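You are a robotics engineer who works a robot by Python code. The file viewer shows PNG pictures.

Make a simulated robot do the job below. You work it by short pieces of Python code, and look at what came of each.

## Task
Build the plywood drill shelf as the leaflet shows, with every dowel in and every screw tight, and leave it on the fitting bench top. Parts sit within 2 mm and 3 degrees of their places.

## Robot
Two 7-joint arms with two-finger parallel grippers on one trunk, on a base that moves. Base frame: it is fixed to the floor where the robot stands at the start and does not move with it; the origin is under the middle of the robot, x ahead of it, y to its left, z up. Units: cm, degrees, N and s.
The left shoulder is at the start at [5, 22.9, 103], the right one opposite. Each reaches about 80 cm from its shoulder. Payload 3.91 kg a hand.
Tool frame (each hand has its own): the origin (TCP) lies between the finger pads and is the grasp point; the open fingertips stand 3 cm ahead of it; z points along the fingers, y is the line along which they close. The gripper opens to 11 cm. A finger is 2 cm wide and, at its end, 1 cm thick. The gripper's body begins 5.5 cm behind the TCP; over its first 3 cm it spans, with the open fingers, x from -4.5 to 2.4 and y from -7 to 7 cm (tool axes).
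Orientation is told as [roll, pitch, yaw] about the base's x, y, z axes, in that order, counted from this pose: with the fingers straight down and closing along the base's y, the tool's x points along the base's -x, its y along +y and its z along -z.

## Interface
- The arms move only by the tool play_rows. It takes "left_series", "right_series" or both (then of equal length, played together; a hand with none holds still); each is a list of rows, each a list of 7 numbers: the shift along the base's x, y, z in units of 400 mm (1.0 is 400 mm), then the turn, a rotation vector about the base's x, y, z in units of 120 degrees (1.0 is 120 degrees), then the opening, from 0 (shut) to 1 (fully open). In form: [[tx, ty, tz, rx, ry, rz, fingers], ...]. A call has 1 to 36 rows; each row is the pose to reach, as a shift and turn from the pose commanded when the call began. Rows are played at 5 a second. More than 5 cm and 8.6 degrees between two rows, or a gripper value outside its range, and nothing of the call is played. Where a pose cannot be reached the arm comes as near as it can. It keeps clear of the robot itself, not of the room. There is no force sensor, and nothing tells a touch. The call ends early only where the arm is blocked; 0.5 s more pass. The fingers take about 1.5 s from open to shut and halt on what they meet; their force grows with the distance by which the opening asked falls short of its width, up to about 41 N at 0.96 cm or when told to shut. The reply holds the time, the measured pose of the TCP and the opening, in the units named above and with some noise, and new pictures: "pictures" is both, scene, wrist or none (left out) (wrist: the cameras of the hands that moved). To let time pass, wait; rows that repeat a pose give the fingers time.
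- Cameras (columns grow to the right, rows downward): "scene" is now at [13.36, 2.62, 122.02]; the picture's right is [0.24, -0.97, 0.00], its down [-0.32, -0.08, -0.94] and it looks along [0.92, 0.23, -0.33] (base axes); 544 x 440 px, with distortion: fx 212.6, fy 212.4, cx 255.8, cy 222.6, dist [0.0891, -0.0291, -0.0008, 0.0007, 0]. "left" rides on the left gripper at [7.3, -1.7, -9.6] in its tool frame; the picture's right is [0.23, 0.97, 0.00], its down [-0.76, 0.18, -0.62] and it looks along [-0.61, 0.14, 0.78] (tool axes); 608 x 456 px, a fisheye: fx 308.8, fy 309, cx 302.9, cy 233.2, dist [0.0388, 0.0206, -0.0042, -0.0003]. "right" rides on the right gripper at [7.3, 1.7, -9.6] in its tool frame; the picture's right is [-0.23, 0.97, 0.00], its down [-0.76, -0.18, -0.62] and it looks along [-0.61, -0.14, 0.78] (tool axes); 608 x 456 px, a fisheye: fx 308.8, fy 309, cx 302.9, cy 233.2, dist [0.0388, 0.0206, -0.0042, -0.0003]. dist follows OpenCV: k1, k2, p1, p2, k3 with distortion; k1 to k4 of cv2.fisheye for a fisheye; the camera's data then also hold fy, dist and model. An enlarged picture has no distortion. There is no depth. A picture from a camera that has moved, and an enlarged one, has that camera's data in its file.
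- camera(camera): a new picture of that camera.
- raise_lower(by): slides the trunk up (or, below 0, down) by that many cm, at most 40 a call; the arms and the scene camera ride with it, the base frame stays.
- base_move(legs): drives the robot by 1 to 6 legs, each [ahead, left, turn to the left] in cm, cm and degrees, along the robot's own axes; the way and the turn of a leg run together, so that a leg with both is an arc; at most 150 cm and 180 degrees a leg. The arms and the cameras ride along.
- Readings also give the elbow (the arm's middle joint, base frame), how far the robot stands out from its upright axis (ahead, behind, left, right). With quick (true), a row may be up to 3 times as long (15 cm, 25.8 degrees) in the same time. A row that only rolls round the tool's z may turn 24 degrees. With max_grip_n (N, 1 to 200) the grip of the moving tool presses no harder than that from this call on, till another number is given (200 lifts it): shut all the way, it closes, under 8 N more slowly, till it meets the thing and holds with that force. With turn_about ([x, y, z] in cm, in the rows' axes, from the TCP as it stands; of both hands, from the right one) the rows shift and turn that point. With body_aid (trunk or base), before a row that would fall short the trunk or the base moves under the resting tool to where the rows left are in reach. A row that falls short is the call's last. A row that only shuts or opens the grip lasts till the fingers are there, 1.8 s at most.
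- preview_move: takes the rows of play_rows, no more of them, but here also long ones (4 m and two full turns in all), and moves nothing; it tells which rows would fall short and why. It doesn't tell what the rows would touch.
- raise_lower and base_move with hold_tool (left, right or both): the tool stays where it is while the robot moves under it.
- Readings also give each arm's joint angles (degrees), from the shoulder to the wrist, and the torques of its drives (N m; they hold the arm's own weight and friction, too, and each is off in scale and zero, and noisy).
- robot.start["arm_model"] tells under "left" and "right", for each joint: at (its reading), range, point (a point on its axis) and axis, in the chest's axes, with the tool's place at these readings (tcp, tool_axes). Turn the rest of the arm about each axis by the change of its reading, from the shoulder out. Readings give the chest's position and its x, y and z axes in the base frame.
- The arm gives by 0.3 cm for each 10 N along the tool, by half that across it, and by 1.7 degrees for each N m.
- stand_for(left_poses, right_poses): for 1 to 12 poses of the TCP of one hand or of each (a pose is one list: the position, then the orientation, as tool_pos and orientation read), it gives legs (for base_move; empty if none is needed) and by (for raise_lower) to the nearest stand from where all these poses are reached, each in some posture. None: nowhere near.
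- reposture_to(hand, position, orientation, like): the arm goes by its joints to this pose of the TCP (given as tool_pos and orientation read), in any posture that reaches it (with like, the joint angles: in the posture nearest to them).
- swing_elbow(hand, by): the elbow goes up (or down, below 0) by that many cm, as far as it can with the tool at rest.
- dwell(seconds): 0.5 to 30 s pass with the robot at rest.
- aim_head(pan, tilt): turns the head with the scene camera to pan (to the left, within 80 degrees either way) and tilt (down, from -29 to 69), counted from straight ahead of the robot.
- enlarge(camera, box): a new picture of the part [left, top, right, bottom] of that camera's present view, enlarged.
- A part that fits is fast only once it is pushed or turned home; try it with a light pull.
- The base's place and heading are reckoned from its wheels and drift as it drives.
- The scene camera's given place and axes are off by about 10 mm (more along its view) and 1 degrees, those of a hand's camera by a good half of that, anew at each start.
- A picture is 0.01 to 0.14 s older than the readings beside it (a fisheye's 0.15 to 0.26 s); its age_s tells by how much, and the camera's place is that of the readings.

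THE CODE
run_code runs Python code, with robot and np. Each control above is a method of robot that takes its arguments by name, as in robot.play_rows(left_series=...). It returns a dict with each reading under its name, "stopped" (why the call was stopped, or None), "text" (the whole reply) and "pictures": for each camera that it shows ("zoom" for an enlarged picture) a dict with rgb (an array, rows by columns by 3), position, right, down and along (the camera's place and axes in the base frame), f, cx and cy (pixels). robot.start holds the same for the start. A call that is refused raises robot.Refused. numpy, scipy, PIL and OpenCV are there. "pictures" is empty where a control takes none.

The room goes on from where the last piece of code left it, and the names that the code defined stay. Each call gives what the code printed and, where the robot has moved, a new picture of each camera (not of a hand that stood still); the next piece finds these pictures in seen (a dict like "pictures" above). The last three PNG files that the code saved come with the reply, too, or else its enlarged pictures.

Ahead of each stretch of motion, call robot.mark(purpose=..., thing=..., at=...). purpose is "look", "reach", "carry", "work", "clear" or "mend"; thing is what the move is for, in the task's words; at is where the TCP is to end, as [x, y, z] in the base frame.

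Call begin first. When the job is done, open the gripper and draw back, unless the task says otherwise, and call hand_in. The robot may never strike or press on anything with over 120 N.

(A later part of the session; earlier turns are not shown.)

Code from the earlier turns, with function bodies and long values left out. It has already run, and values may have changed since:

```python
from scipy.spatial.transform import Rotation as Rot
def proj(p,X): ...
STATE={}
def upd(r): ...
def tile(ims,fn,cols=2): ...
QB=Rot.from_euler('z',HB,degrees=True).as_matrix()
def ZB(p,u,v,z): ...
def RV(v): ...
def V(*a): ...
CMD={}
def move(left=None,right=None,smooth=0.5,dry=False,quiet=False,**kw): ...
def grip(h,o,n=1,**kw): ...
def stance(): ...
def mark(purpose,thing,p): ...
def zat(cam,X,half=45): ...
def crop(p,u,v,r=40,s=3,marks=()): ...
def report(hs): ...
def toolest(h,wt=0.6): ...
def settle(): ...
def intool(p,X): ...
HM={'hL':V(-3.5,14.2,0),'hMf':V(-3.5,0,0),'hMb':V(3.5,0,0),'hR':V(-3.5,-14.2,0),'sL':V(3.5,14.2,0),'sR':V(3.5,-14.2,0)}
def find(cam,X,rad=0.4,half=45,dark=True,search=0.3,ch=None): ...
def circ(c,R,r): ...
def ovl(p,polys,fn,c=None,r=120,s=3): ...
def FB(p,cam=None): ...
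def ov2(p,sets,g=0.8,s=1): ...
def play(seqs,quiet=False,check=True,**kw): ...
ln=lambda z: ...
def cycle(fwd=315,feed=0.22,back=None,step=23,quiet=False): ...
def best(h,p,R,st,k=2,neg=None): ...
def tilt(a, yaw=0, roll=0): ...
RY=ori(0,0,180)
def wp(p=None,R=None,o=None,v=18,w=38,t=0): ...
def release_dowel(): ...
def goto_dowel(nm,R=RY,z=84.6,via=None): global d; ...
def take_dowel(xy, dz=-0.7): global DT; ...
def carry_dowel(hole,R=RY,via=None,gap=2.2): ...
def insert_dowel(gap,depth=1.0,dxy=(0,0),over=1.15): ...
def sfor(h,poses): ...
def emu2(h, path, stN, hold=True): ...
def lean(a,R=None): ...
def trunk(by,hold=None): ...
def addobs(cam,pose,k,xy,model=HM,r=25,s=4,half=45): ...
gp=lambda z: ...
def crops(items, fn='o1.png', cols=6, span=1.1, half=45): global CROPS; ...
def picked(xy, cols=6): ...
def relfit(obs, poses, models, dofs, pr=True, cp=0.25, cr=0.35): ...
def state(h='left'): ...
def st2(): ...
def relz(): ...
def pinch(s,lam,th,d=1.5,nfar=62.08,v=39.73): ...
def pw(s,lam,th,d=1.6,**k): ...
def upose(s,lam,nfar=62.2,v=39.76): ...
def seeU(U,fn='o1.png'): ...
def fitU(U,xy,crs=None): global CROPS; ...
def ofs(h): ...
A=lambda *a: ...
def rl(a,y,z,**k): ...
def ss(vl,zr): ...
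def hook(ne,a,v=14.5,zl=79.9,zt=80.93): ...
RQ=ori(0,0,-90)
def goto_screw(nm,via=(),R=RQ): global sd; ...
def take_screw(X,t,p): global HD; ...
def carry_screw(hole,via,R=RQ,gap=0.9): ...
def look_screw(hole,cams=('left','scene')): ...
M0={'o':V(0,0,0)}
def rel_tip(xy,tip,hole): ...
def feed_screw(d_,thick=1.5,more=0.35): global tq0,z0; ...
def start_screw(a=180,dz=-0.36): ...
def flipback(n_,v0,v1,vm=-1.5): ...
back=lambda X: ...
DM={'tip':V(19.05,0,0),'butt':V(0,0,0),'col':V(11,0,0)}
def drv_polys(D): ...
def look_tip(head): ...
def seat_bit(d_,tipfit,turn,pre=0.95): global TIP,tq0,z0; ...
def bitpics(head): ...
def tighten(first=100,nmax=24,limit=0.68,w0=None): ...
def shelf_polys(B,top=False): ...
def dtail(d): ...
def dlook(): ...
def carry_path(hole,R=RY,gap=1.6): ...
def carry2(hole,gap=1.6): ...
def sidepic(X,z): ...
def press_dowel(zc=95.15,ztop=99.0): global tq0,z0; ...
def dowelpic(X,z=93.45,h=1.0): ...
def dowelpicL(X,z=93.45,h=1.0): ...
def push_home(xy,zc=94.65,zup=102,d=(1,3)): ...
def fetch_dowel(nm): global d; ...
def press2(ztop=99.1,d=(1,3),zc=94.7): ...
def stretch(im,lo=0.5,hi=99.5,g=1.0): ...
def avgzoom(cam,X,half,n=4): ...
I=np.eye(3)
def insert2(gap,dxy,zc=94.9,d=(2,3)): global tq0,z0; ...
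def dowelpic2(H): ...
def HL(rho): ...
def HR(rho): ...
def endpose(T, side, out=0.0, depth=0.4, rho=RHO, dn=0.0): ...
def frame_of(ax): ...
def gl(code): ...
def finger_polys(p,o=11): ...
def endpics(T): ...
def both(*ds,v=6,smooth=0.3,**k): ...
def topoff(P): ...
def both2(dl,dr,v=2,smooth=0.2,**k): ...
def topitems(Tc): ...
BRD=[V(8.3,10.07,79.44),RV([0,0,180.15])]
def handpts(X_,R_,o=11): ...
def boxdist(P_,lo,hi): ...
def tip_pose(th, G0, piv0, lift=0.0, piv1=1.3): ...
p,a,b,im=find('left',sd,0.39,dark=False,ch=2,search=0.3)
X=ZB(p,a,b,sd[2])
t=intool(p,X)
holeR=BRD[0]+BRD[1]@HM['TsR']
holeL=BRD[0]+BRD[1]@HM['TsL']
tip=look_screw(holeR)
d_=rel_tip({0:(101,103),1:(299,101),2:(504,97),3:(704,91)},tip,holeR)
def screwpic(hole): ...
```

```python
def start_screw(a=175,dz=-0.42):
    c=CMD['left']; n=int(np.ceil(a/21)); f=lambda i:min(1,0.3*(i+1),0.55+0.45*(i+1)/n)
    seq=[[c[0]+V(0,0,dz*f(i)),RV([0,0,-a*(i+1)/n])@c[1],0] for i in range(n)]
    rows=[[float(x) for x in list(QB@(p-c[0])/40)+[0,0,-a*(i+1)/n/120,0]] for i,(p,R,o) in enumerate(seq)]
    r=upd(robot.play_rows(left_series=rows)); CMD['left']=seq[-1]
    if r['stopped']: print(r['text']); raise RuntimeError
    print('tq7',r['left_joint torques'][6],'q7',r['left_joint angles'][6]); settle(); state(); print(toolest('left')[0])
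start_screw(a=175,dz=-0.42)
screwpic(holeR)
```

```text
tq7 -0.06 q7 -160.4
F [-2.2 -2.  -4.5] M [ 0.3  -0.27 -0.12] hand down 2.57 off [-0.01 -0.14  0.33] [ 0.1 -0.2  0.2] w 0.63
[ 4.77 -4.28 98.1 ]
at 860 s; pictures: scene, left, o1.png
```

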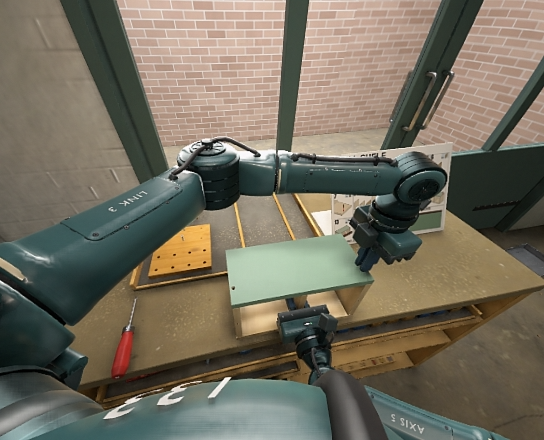

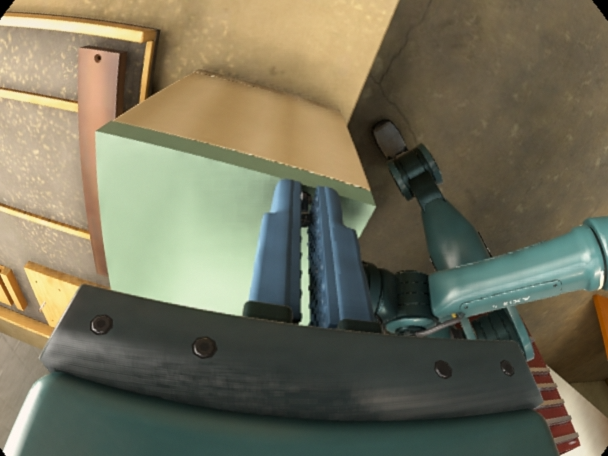

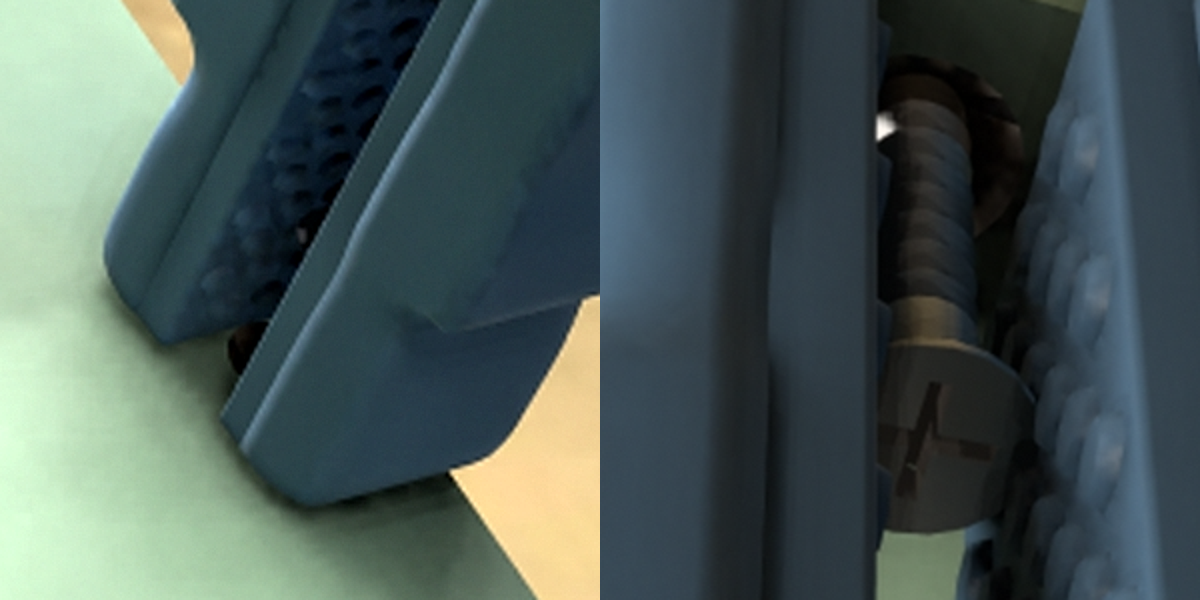

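```python
def leave_screw():
    c=CMD['left']; mark('clear','screw',c[0]+V(0,0,4))
    play({'left':[[c[0]+V(0,0,0.25),c[1],1.5],[c[0]+V(0,0,0.4),c[1],2.2]]},quiet=True,check=False)
    return [wp(c[0]+V(0,0,4.2),v=10)]
via=leave_screw()
X,t,p,im=goto_screw('s1',via=via+[wp(V(16,16,105),RY,v=24),wp(V(27,32,100),RV([0,0,55])@RY,v=24)])
a=zat('scene',holeR,20); tile([im.resize((600,600)),ovl(a,[circ(holeR,I,0.42),circ(holeR+V(0,0,1.65),I,0.39)],None,holeR+V(0,0,0.8),150,2)],'o1.png')
```

```text
left cmd [35.31 39.11 85.26] [  0.   0. -90.] | off [-0.05 -0.13  0.12] [-0.1  -0.26  0.12] [-0.13 -0.09 -0.  ] [-0.1  -0.2  -0.02] | w 2.17 
   q [75.8, 60.3, -95.8, 72.5, 88.7, -70.3, -44.7] tq [13.03, 1.5, 4.92, 0.25, 0.08, 0.09, -0.05] elbow [ 14.  58. 114.]
head [35.34 38.91 82.67] in tool [0.02 0.11 2.72]
at 870 s; pictures: scene, left, o1.png
```

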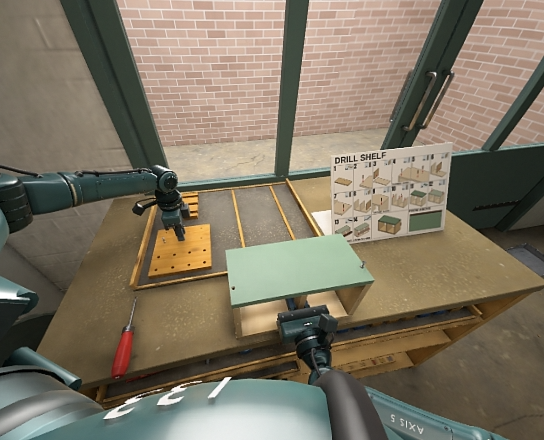

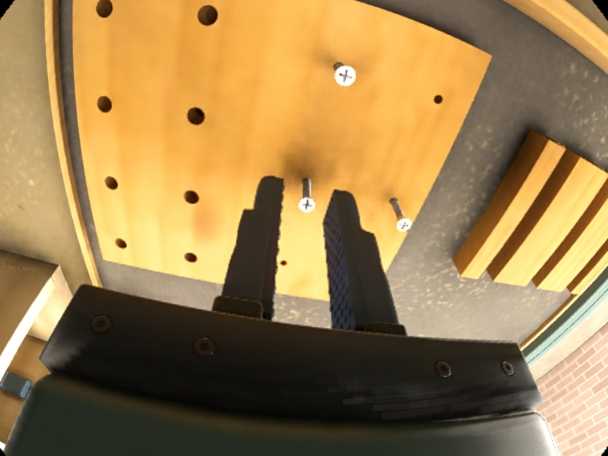

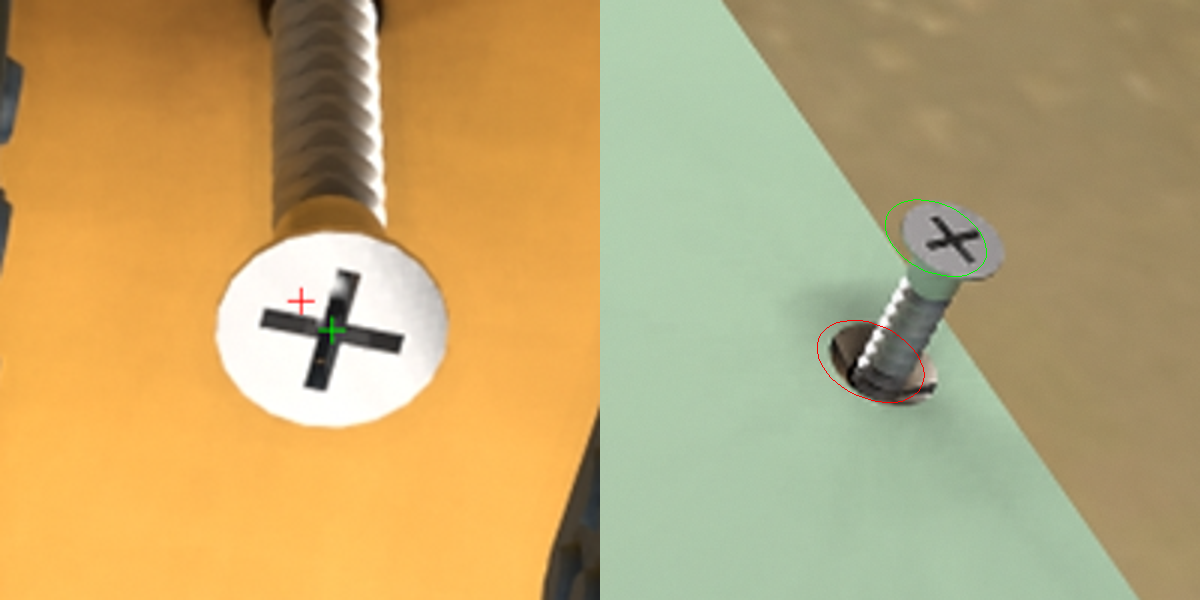

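```python
take_screw(X,t,p)
carry_screw(holeL,[wp(V(22,32,102),RQ,v=24)])
tip=look_screw(holeL)
```

```text
w 0.61 head in tool [-0.17 -0.01  1.38]
left cmd [  4.89  24.38 100.69] [  0.   0. -90.] | off [-0.01 -0.06  0.01] [0.01 0.06 0.12] [-0.1   0.13 -0.02] [-0.1   0.   -0.02] | w 0.61 
   q [93.2, 50.2, -90.4, 133.5, 92.9, -90.0, 25.9] tq [10.71, -0.6, 4.31, -0.03, -0.01, 0.11, 0.06] elbow [ 16.  52. 120.]
at 877 s; pictures: scene, left, o1.png
```

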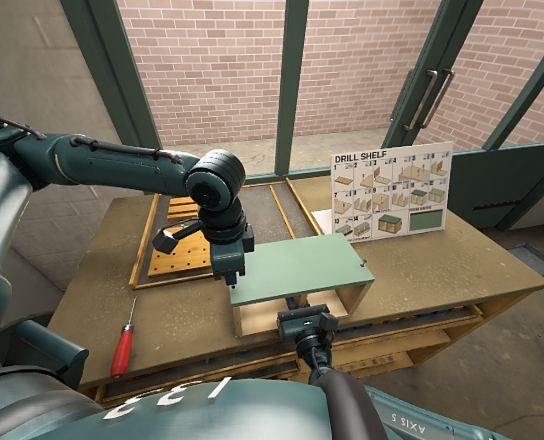

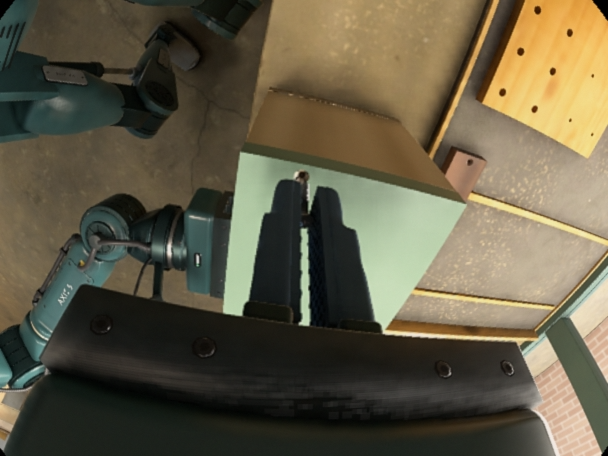

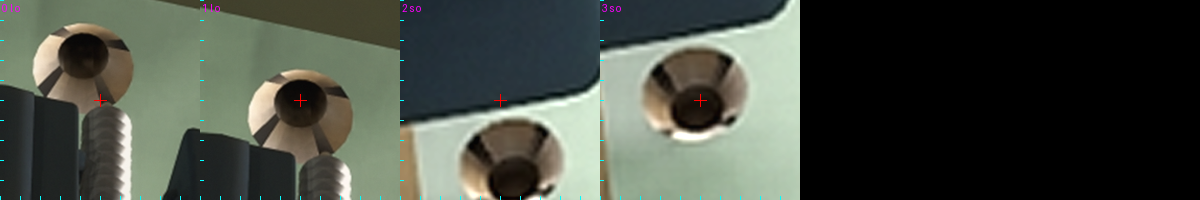

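```python
ob=picked({0:(106,106),1:(300,115),3:(695,94)})
Ptip=ZB(ob[0][0],ob[0][4],ob[0][5],ob[0][0]['tool'][0][2]-4.87); Ph=ZB(ob[1][0],ob[1][4],ob[1][5],ob[1][0]['tool'][0][2]-4.87-0.72)
tl=intool(ob[0][0],Ptip); hl=intool(ob[1][0],Ph); d_=ob[1][0]['tool'][1]@(hl-tl); print(tl,hl,d_, ZB(ob[2][0],ob[2][4],ob[2][5],95.12),Ph)
d_[1]-=0.04
F=feed_screw(d_); screwpic(holeL); print(toolest('left')[0])
```

```text
[0.   0.05 4.87] [-0.07 -0.13  5.59] [-0.17 -0.08 -0.72] [ 4.71 24.34 95.12] [ 4.77 24.29 95.16]
F [-1.3  0.9 -2.1] M [-0.33 -0.13  0.03] hand down 2.53 off [-0.04 -0.09  0.1 ] [-0.1  0.  -0.1] w 0.61
[ 4.69 24.21 98.18]
at 879 s; pictures: scene, left, o1.png
```

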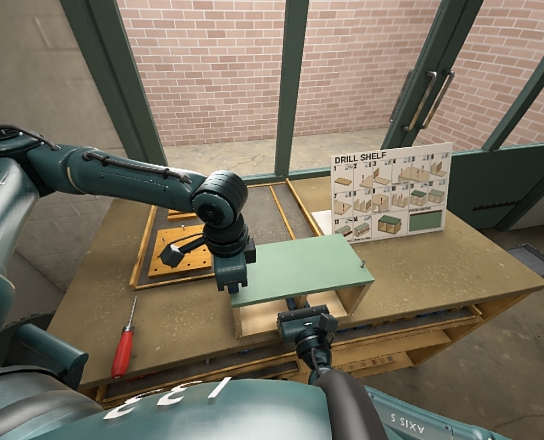

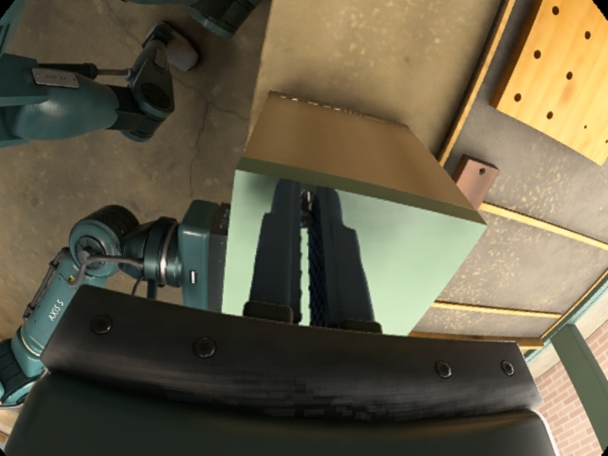

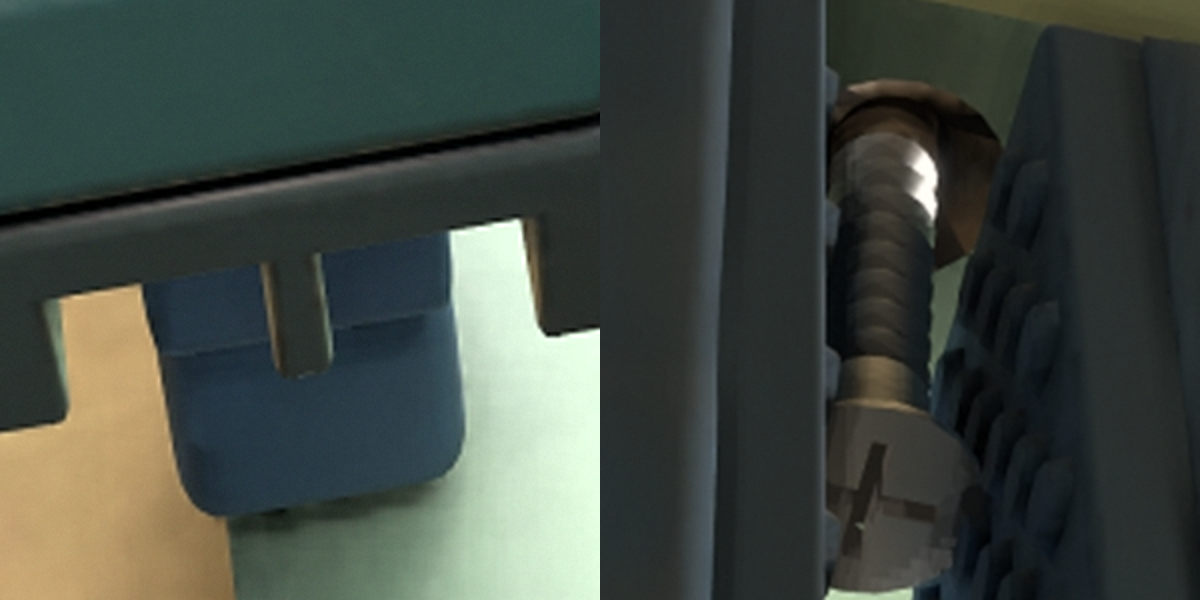

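```python
start_screw(a=178,dz=-0.36)
screwpic(holeL)
```

```text
tq7 -0.08 q7 -151.3
F [-1.5  1.4 -6.6] M [-0.06 -0.04 -0.03] hand down 2.61 off [-0.06 -0.02  0.38] [-0.1 -0.3  0. ] w 0.65
[ 4.66 24.24 98.14]
at 882 s; pictures: scene, left, o1.png
```

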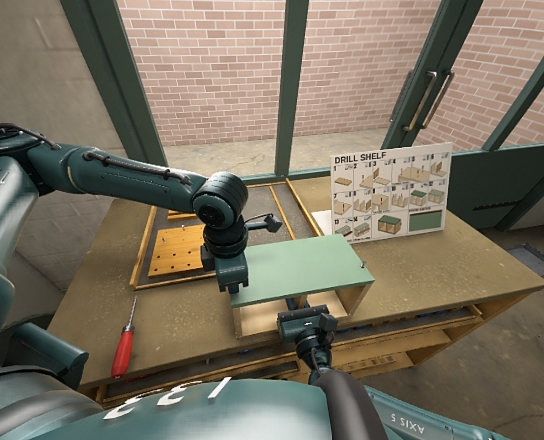

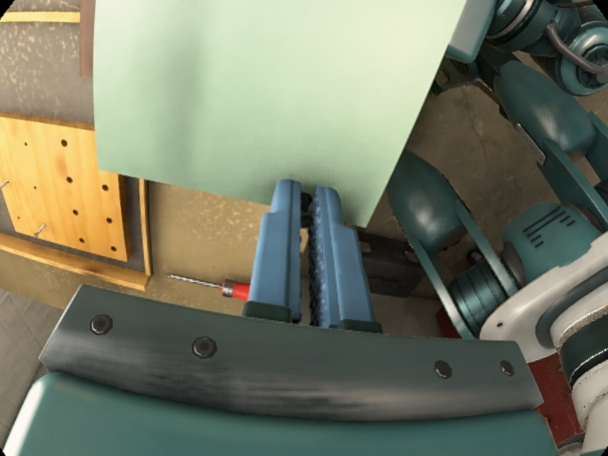

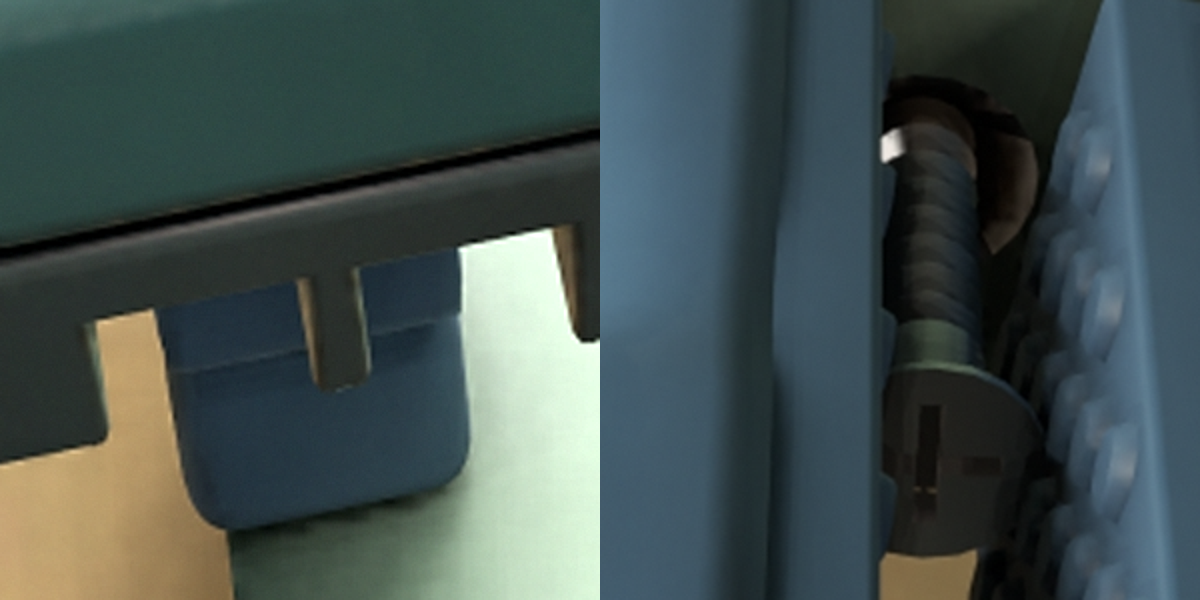

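```python
print(DM)
DV={'tip':V(0,0,0),'col':V(-6.8,0,0),'end':V(-18.6,0,0)}
D0=[V(17.2,50.6,79.2),RV([0,0,2.9])]
crops([(c_,'D',D0,DV,k) for c_ in('scene','left') for k in ('tip','col')]+[('scene','D',D0,DV,'end')],span=2.2)
```

```text
{'tip': array([19.05,  0.  ,  0.  ]), 'butt': array([0., 0., 0.]), 'col': array([11.,  0.,  0.])}
at 882 s; pictures: o1.png
```

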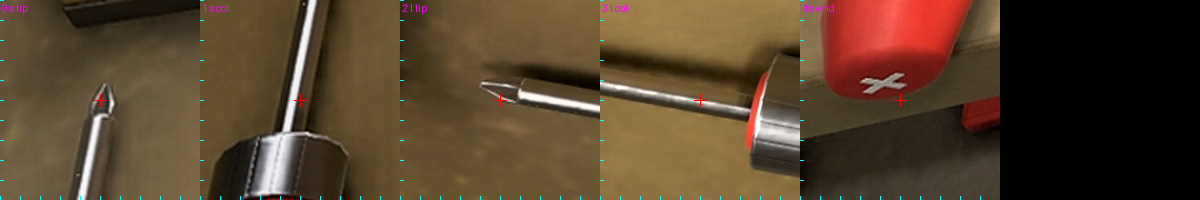

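```python
DV={'tip':V(0,0,0),'col':V(-7.9,0,0),'end':V(-19.05,0,0)}
obs=picked({0:(105,83),2:(481,87),3:(757,113),4:(883,84)})
D1=relfit(obs,{'D':D0},{'D':DV},{'D':'xyzrb'})['D']
gp_=D1[0]+D1[1]@V(-13.9,0,0); yw=Rot.from_matrix(D1[1]).as_euler('xyz',degrees=True)[2]; print(gp_,yw)
Rd=tilt(87,yw); gz=V(gp_[0],gp_[1],79.35)
c=CMD['left']
pathD=[wp(c[0]+V(0,0,4.2),v=10),wp(V(16,36,104),RV([0,0,-35])@RY,o=5.5,v=24),wp(V(26,44,99),tilt(35),v=24),wp(V(17,49,91),tilt(75),v=24),wp(gz+V(1,0,6.5),Rd,v=20),wp(gz+V(-0.6,0,3.6),v=10)]
move(left=pathD+[wp(gz)],dry=True)
```

```text
D [17.04 48.56 80.88] [0.36 5.76 4.31]
{'left': array([-0.24, -0.58,  0.21, -0.19, -0.64,  0.5 ]), 'scene': array([ 0.24,  0.58, -0.2 ,  0.78,  0.6 ,  0.08])}
[('stip', (-0.1, -0.3)), ('ltip', (0.5, -0.3)), ('lcol', (-0.5, 0.3)), ('send', (0.2, 0.3))]
[ 3.25 47.52 82.27] 4.307057323976864
30 rows: every row is in reach
at 882 s; pictures: scene
```

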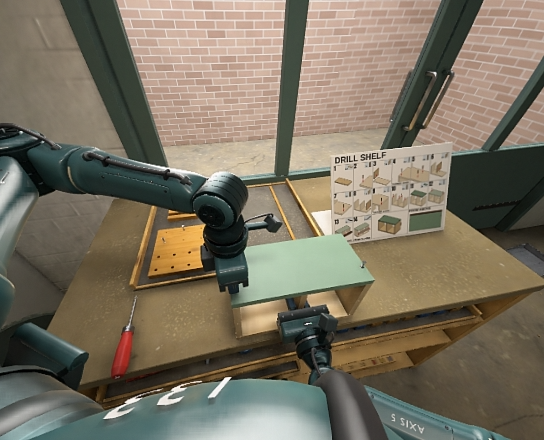

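```python
for o in obs: print(o[1],o[3],ZB(o[0],o[4],o[5],79.25), FB(o[0])['position'].round(1))
```

```text
scene tip [17.58 50.55 79.25] [-19.5  24.3 134.3]
left tip [17.58 50.22 79.25] [  6.8  16.8 107.4]
left col [ 9.15 50.29 79.25] [  6.8  16.8 107.4]
scene end [-1.   50.08 79.25] [-19.5  24.3 134.3]
at 882 s; pictures: none, as the robot has not moved
```

```python
gz=V(3.7,50.2,79.35); Rd=tilt(87,1.4)
leave_screw()
pathD=[wp(c[0]+V(0,0,4.2),v=10),wp(V(16,36,104),RV([0,0,-35])@RY,o=5.5,v=24),wp(V(26,44,99),tilt(35),v=24),wp(V(17,49,91),tilt(75),v=24),wp(gz+V(1,0,6.5),Rd,v=20),wp(gz+V(-0.4,0,3.6),v=10)]
mark('reach','red screwdriver',gz)
move(left=pathD); settle()
D1=[V(17.58,50.52,79.25)-RV([0,0,1.4])@V(19.05,0,0),RV([0,0,1.4])]
p=zat('left',V(12,50.4,79.3),110); a=ov2(p,[(drv_polys(D1),'cyan')])
b=zat('scene',holeL,20); tile([a,ovl(b,[circ(holeL,I,0.42),circ(holeL+V(0,0,1.65),I,0.39)],None,holeL+V(0,0,0.8),150,2)],'o1.png')
```

```text
left cmd [ 3.3  50.2  82.95] [  -0.    87.  -178.6] | off [-0.05 -0.05  0.13] [ 0.02 -0.13  0.15] [ 0.19 -0.28  0.05] [ 0.1  -0.2   0.17] | w 5.44 
   q [-18.6, 61.8, -76.1, 117.7, -75.5, -113.8, -49.3] tq [-1.73, 5.74, 0.63, 3.07, -0.57, -0.64, 0.09] elbow [ -4.  70. 103.]
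at 891 s; pictures: scene, left, o1.png
```

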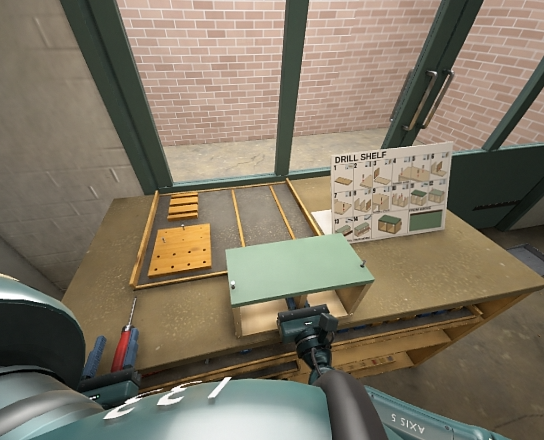

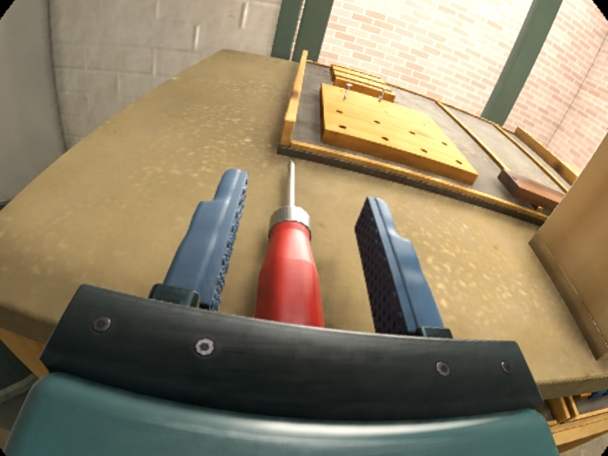

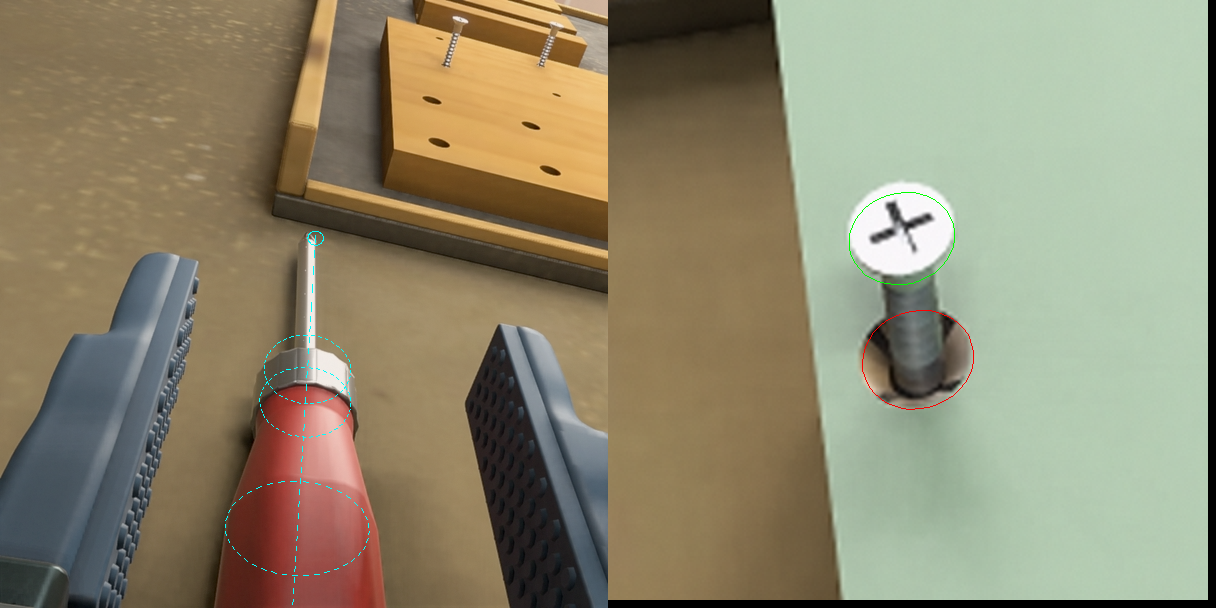

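```python
Rd=tilt(87,2.3)
move(left=[wp(V(3.55,50.25,79.25),Rd,v=6)],smooth=0.2,quiet=True); grip('left',0,max_grip_n=200,quiet=True); settle(); report(['left'])
TIP=V(0.15,0,13.9)
headL=holeL+V(0,0,1.75); headR=holeR+V(0,0,1.65)
Rs=RV([0,0,90])@RY
hov=headL+V(0,0,1.0)-Rs@TIP
c=CMD['left'][0]
pathS=[wp(c+V(0,0,3),v=8),wp(V(5,49.8,87),v=16),wp(V(20,48,92),tilt(78),v=24),wp(V(30,40,104),tilt(35),v=24),wp(V(20,30,115),RV([0,0,30])@RY,v=24),wp(hov+V(1.5,1,2),Rs,v=22),wp(hov,v=8)]
move(left=pathS,dry=True)
for z_ in (111.5,108.5):
    print([(round(x[0]),np.round(x[2]).astype(int).tolist()) for x in best('left',V(4.8,24.3,z_),Rs,stance(),4,neg=True)])
```

```text
left cmd [ 3.55 50.25 79.25] [  -0.    87.  -177.7] | off [-0.05 -0.18  0.12] [ 0.   -0.16  0.09] [ 0.12 -0.22  0.17] [ 0.12 -0.2   0.27] | w 3.08 
   q [-23.5, 55.8, -67.4, 109.2, -76.1, -108.0, -46.8] tq [-2.94, 5.83, 0.53, 2.77, -0.55, -0.71, 0.1] elbow [ -6.  70. 101.]
31 rows: every row is in reach
[(23, [130, 43, -109, 121, 120, -85, 14]), (23, [141, 39, -121, 121, 125, -77, 9]), (22, [119, 45, -95, 121, 115, -93, 18]), (16, [149, 34, -131, 121, 132, -70, 3])]
[(21, [127, 43, -110, 123, 115, -81, 16]), (21, [137, 39, -122, 123, 121, -73, 11]), (21, [115, 45, -97, 123, 110, -90, 19]), (17, [103, 45, -83, 123, 106, -98, 22])]
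at 894 s; pictures: scene, left
```

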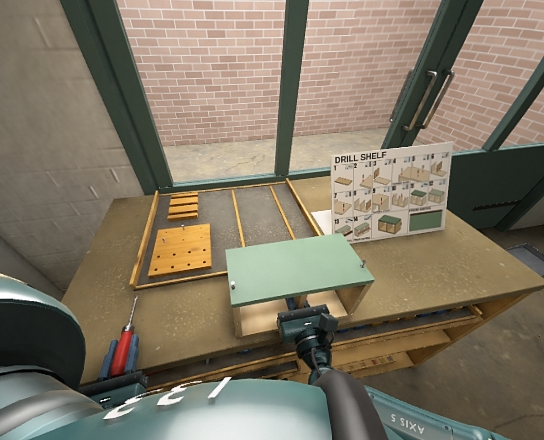

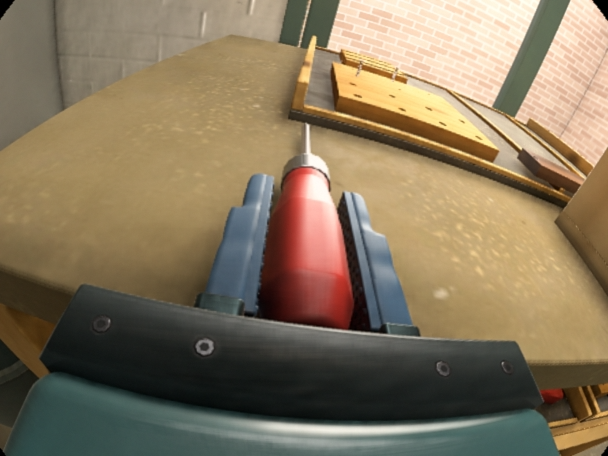

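```python
TIP=V(0.2,0.1,14.3); hov=headL+V(0,0,1.0)-Rs@TIP
pathS=pathS[:5]+[wp(hov+V(1.5,1,2),Rs,v=22),wp(hov,v=8)]
mark('carry','red screwdriver',hov-V(0,0,1.2))
move(left=pathS); settle()
tip=look_tip(headL)
def bitview(head):
    P_,R_=toolest('left'); T_=P_+R_@TIP; m=(T_+head)/2
    a=zat('left',m,45); b=zat('scene',m,20)
    tile([stretch(crop(a,*proj(FB(a),m)[0],100,3)),stretch(crop(b,*proj(FB(b),m)[0],100,3))],'o2.png')
bitview(headL)
```

```text
left cmd [  4.66  24.11 111.99] [  0.   0. -90.] | off [-0.06 -0.02  0.01] [-0.02  0.1   0.13] [-0.21 -0.21 -0.27] [-0.2  -0.3  -0.22] | w 3.07 
   q [-35.1, 138.2, 57.1, 127.9, 126.0, -74.7, 11.7] tq [9.48, 2.28, 3.34, -1.78, -0.04, 0.1, 0.09] elbow [  9.  53. 138.]
at 902 s; pictures: scene, left, o1.png, o2.png
```

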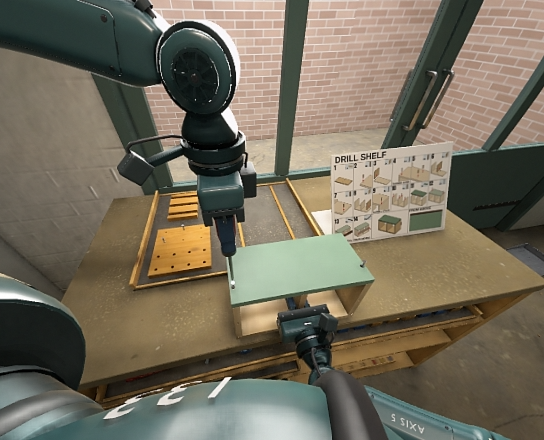

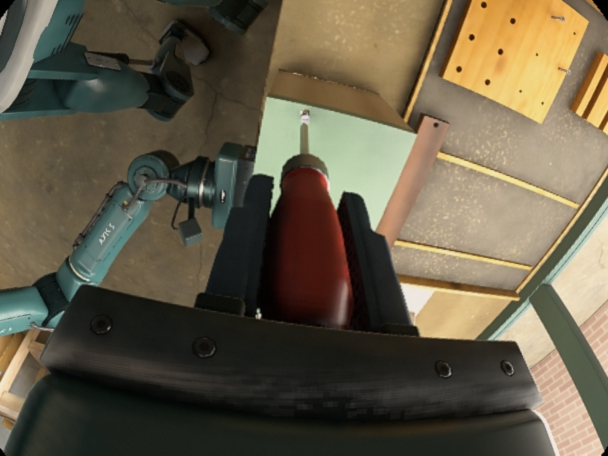

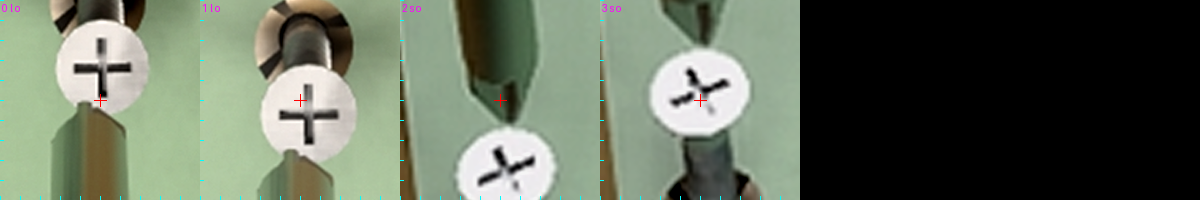

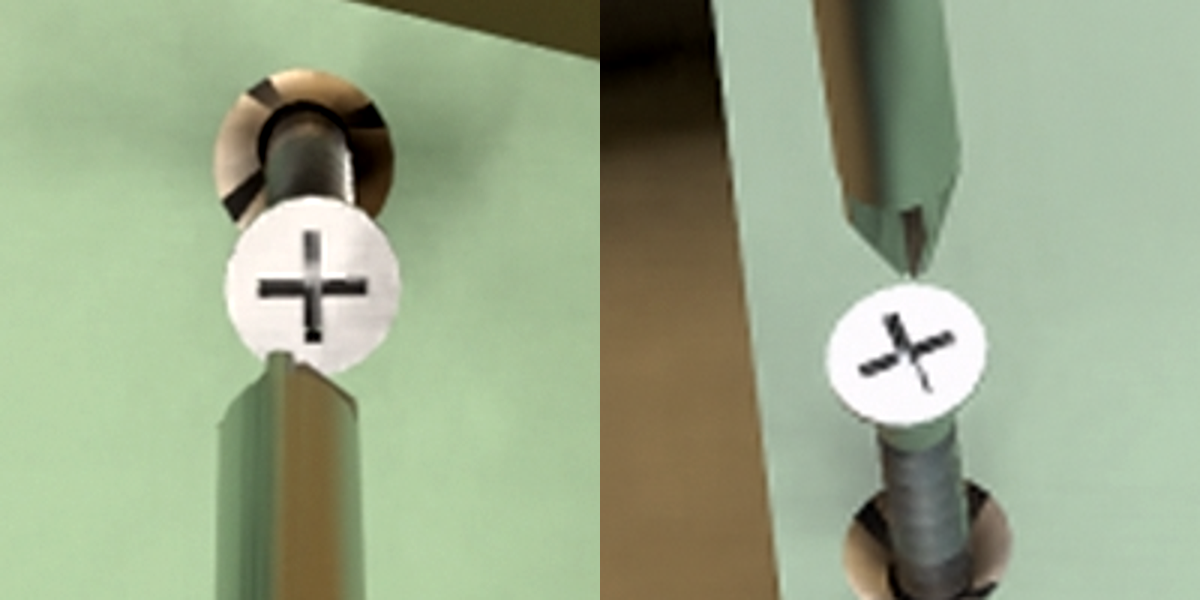

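```python
def rel_tip2(xy,tip,hole):
    ob=picked(xy); P_=relfit(ob,{'tip':[tip,np.eye(3)],'hole':[hole,np.eye(3)]},{'tip':M0,'hole':M0},{'tip':'xyz','hole':'xyz'},cp=0.2,cr=0.3); d_=P_['hole'][0]-P_['tip'][0]; print('hole minus tip',d_); return d_,P_['tip'][0],P_['hole'][0]
d_,tf,hf=rel_tip2({0:(88,118),1:(308,115),2:(511,125),3:(700,92)},tip,headL)
P_,R_=toolest('left'); print(R_.T@(tf-P_))
```

```text
tip [ 4.71 24.16 97.66] [0. 0. 0.]
hole [ 4.81 24.28 96.84] [0. 0. 0.]
{'left': array([ 0.03, -0.03,  0.03, -0.01, -0.01,  0.01]), 'scene': array([-0.03,  0.03, -0.03,  0.01,  0.05,  0.02])}
[('lo', (-0.1, -0.2)), ('lo', (0.1, 0.2)), ('so', (0.2, -0.1)), ('so', (-0.2, 0.1))]
hole minus tip [ 0.1   0.12 -0.82]
[ 0.08 -0.   14.36]
at 902 s; pictures: none, as the robot has not moved
```

```python
seat_bit(d_,tf,-7,pre=0.95)
head=hf.copy(); bitpics(head)
```

```text
TIP [ 0.08 -0.   14.36]
F [  0.9  -2.7 -10.1] M [0.2  0.1  0.05] hand down 1.22 off [-0.07 -0.13  0.58] [-0.2 -0.2  0.3] w 3.07
q7 6.5
at 904 s; pictures: scene, left, o1.png
```

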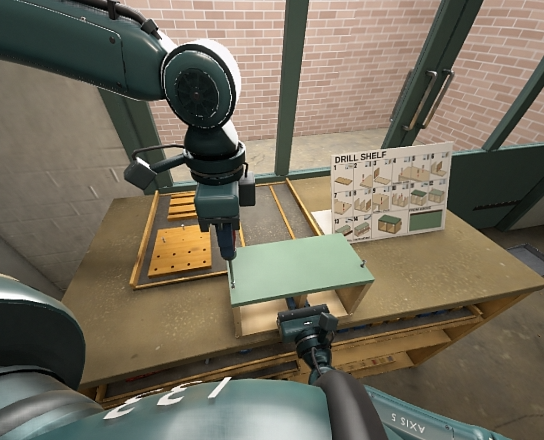

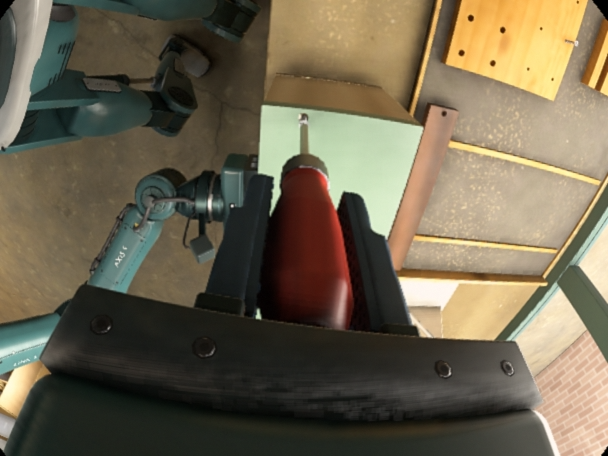

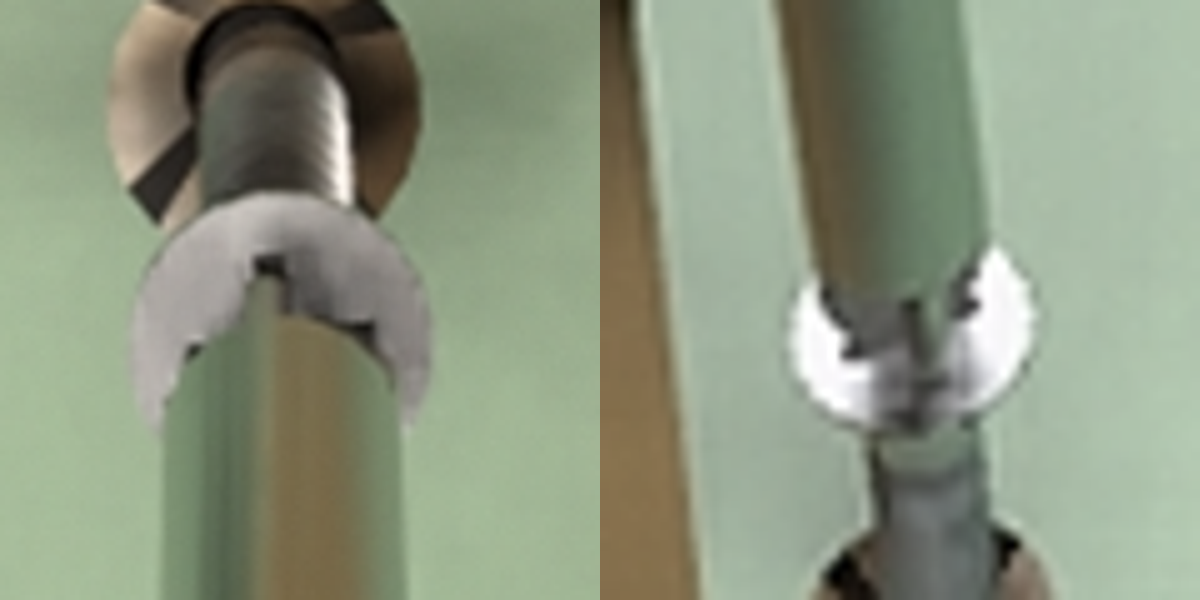

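```python
cycle(fwd=163,feed=0.2,back=0); state('left')
for i in range(4):
    cycle(fwd=315,feed=0.165)
    if -STATE['left_joint torques'][6]>0.5 or STATE['left_width']<2.97: break
state('left'); bitpics(V(head[0],head[1],96.0))
```

```text
t 906.0 z 110.77 off [-0.03 -0.05  0.74] turn lag 0.2 q7 -150.6 tq7 -0.05 w 3.07
F [ -1.6  -1.4 -12.6] M [ 0.03  0.04 -0.06] hand down 1.26 off [-0.03 -0.05  0.74] [-0.4 -0.8  0.2] w 3.07
t 912.3 z 110.65 off [-0.01 -0.1   0.79] turn lag 0.2 q7 -157.6 tq7 -0.14 w 3.07
t 918.6 z 110.42 off [ 0.03 -0.09  0.72] turn lag 0.2 q7 -156.7 tq7 -0.1 w 3.07
t 924.6 z 110.27 off [ 0.05 -0.13  0.75] turn lag 0.4 q7 -156.2 tq7 -0.23 w 3.07
t 930.5 z 110.15 off [-0.03 -0.18  0.79] turn lag 0.6 q7 -157.2 tq7 -0.26 w 3.07
F [ -1.3  -1.9 -13.1] M [-0.15 -0.17 -0.27] hand down 1.88 off [-0.03 -0.18  0.79] [-0.1 -0.2  0.6] w 3.07
at 931 s; pictures: scene, left, o1.png
```

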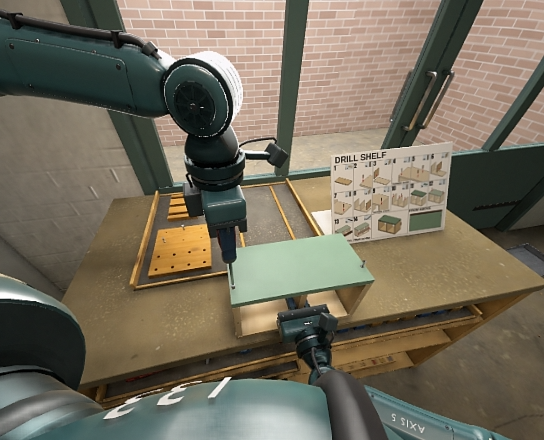

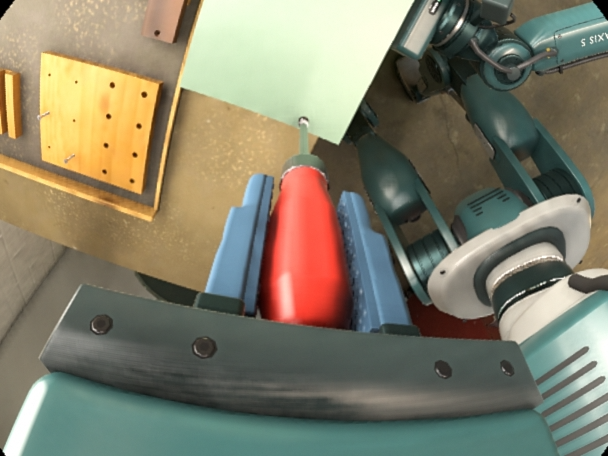

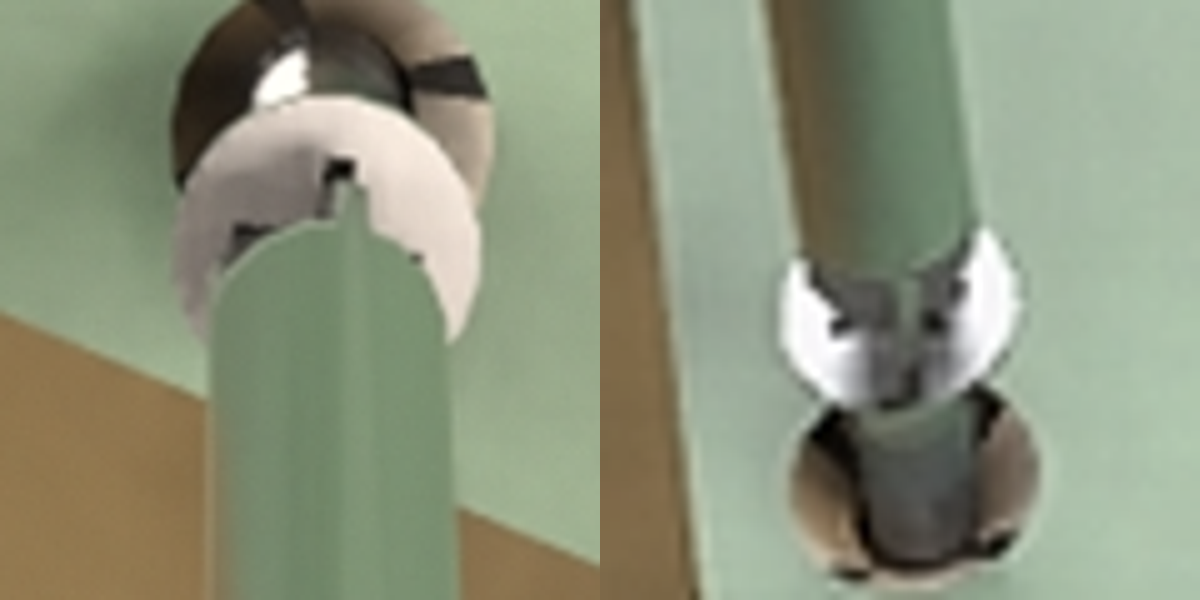

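```python
for i in range(6):
    cycle(fwd=315,feed=0.19)
    if -STATE['left_joint torques'][6]>0.52 or STATE['left_width']<2.97: break
state('left'); bitpics(V(head[0],head[1],95.1))
```

```text
t 936.7 z 109.93 off [-0.04 -0.07  0.76] turn lag 0.7 q7 -156.4 tq7 -0.23 w 3.07
t 942.7 z 109.81 off [-0.11 -0.16  0.83] turn lag 0.9 q7 -156.8 tq7 -0.18 w 3.07
t 948.6 z 109.71 off [-0.08 -0.19  0.91] turn lag 0.9 q7 -157.3 tq7 -0.33 w 3.07
t 954.7 z 109.55 off [-0.11 -0.07  0.95] turn lag 0.9 q7 -156.6 tq7 -0.29 w 3.07
t 960.6 z 109.35 off [-0.06 -0.06  0.93] turn lag 1.0 q7 -156.9 tq7 -0.33 w 3.07
t 966.8 z 109.16 off [ 0.02 -0.13  0.94] turn lag 0.9 q7 -157.5 tq7 -0.39 w 3.07
F [ -1.3  -3.4 -17.3] M [-0.03 -0.05 -0.4 ] hand down 2.86 off [ 0.02 -0.13  0.94] [-0.  -0.1  0.9] w 3.07
at 967 s; pictures: scene, left, o1.png
```

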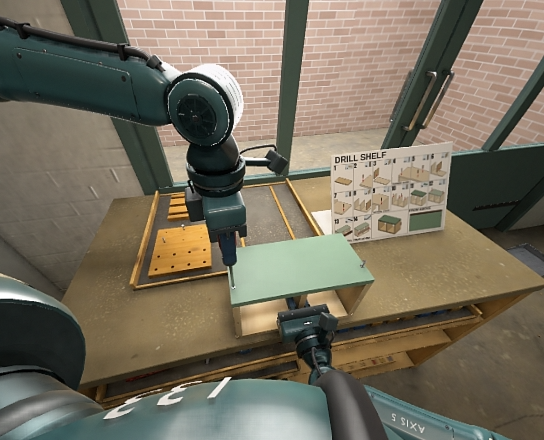

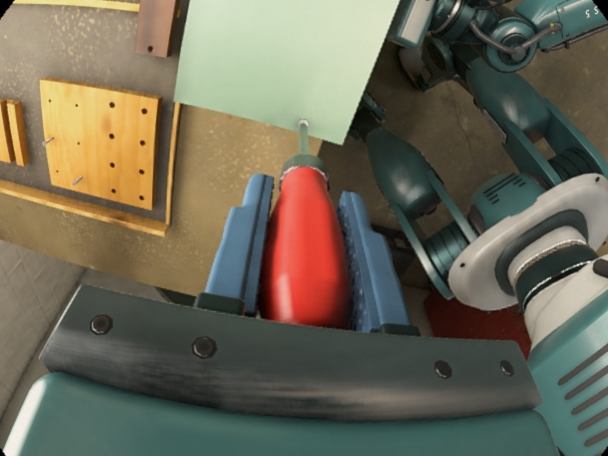

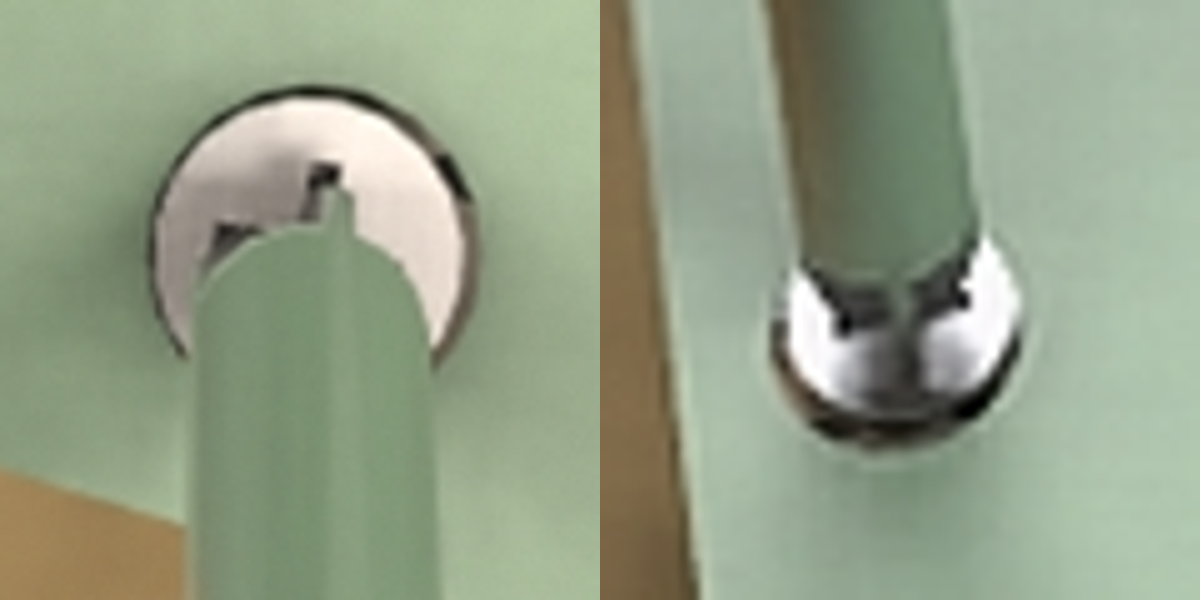

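```python
def tighten2(first,big=22,limit=0.72,nmax=22):
    if first: cycle(fwd=first,feed=0.2)
    seated=False
    for i in range(nmax):
        t=-STATE['left_joint torques'][6]; w=STATE['left_width']; q7=STATE['left_joint angles'][6]
        if t>=limit and w<2.75: print('TIGHT',t); return True
        if t>0.55 or 2.75<=w<3.03: seated=True
        st=(big if w>3.03 else 12) if not seated else (10 if w>2.75 else (7 if t<0.45 else 4))
        if q7-st>-163: cycle(fwd=st,feed=0.02 if 2.75<w<3.03 else 0.006,back=0,step=23)
        else: cycle(fwd=st+6,feed=0.004,back=69 if seated else 230,step=23)
    return False
tighten2(220); state('left'); bitpics(V(head[0],head[1],95.0))
```

```text
t 971.9 z 109.14 off [-0.06 -0.12  1.12] turn lag 1.1 q7 -61.7 tq7 -0.41 w 3.07
t 972.6 z 109.04 off [-0.15 -0.12  1.02] turn lag 0.9 q7 -84.5 tq7 -0.44 w 3.07
t 973.1 z 108.90 off [ 0.   -0.07  0.89] turn lag 0.9 q7 -106.3 tq7 -0.34 w 3.02
t 973.7 z 108.85 off [-0.03 -0.06  0.86] turn lag 0.5 q7 -116.5 tq7 -0.15 w 2.84
t 974.3 z 108.78 off [ 0.02 -0.03  0.81] turn lag 1.2 q7 -126.3 tq7 -0.51 w 2.66
t 975.0 z 108.81 off [-0.   -0.09  0.85] turn lag 1.2 q7 -130.0 tq7 -0.69 w 2.66
t 975.6 z 108.81 off [-0.06 -0.07  0.85] turn lag 1.0 q7 -133.9 tq7 -0.78 w 2.66
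TIGHT 0.78
F [ -0.2  -1.5 -16.6] M [-0.36  0.13 -0.79] hand down 3.22 off [-0.06 -0.07  0.85] [-0.2 -0.6  1. ] w 2.66
at 976 s; pictures: scene, right, left, o1.png
```

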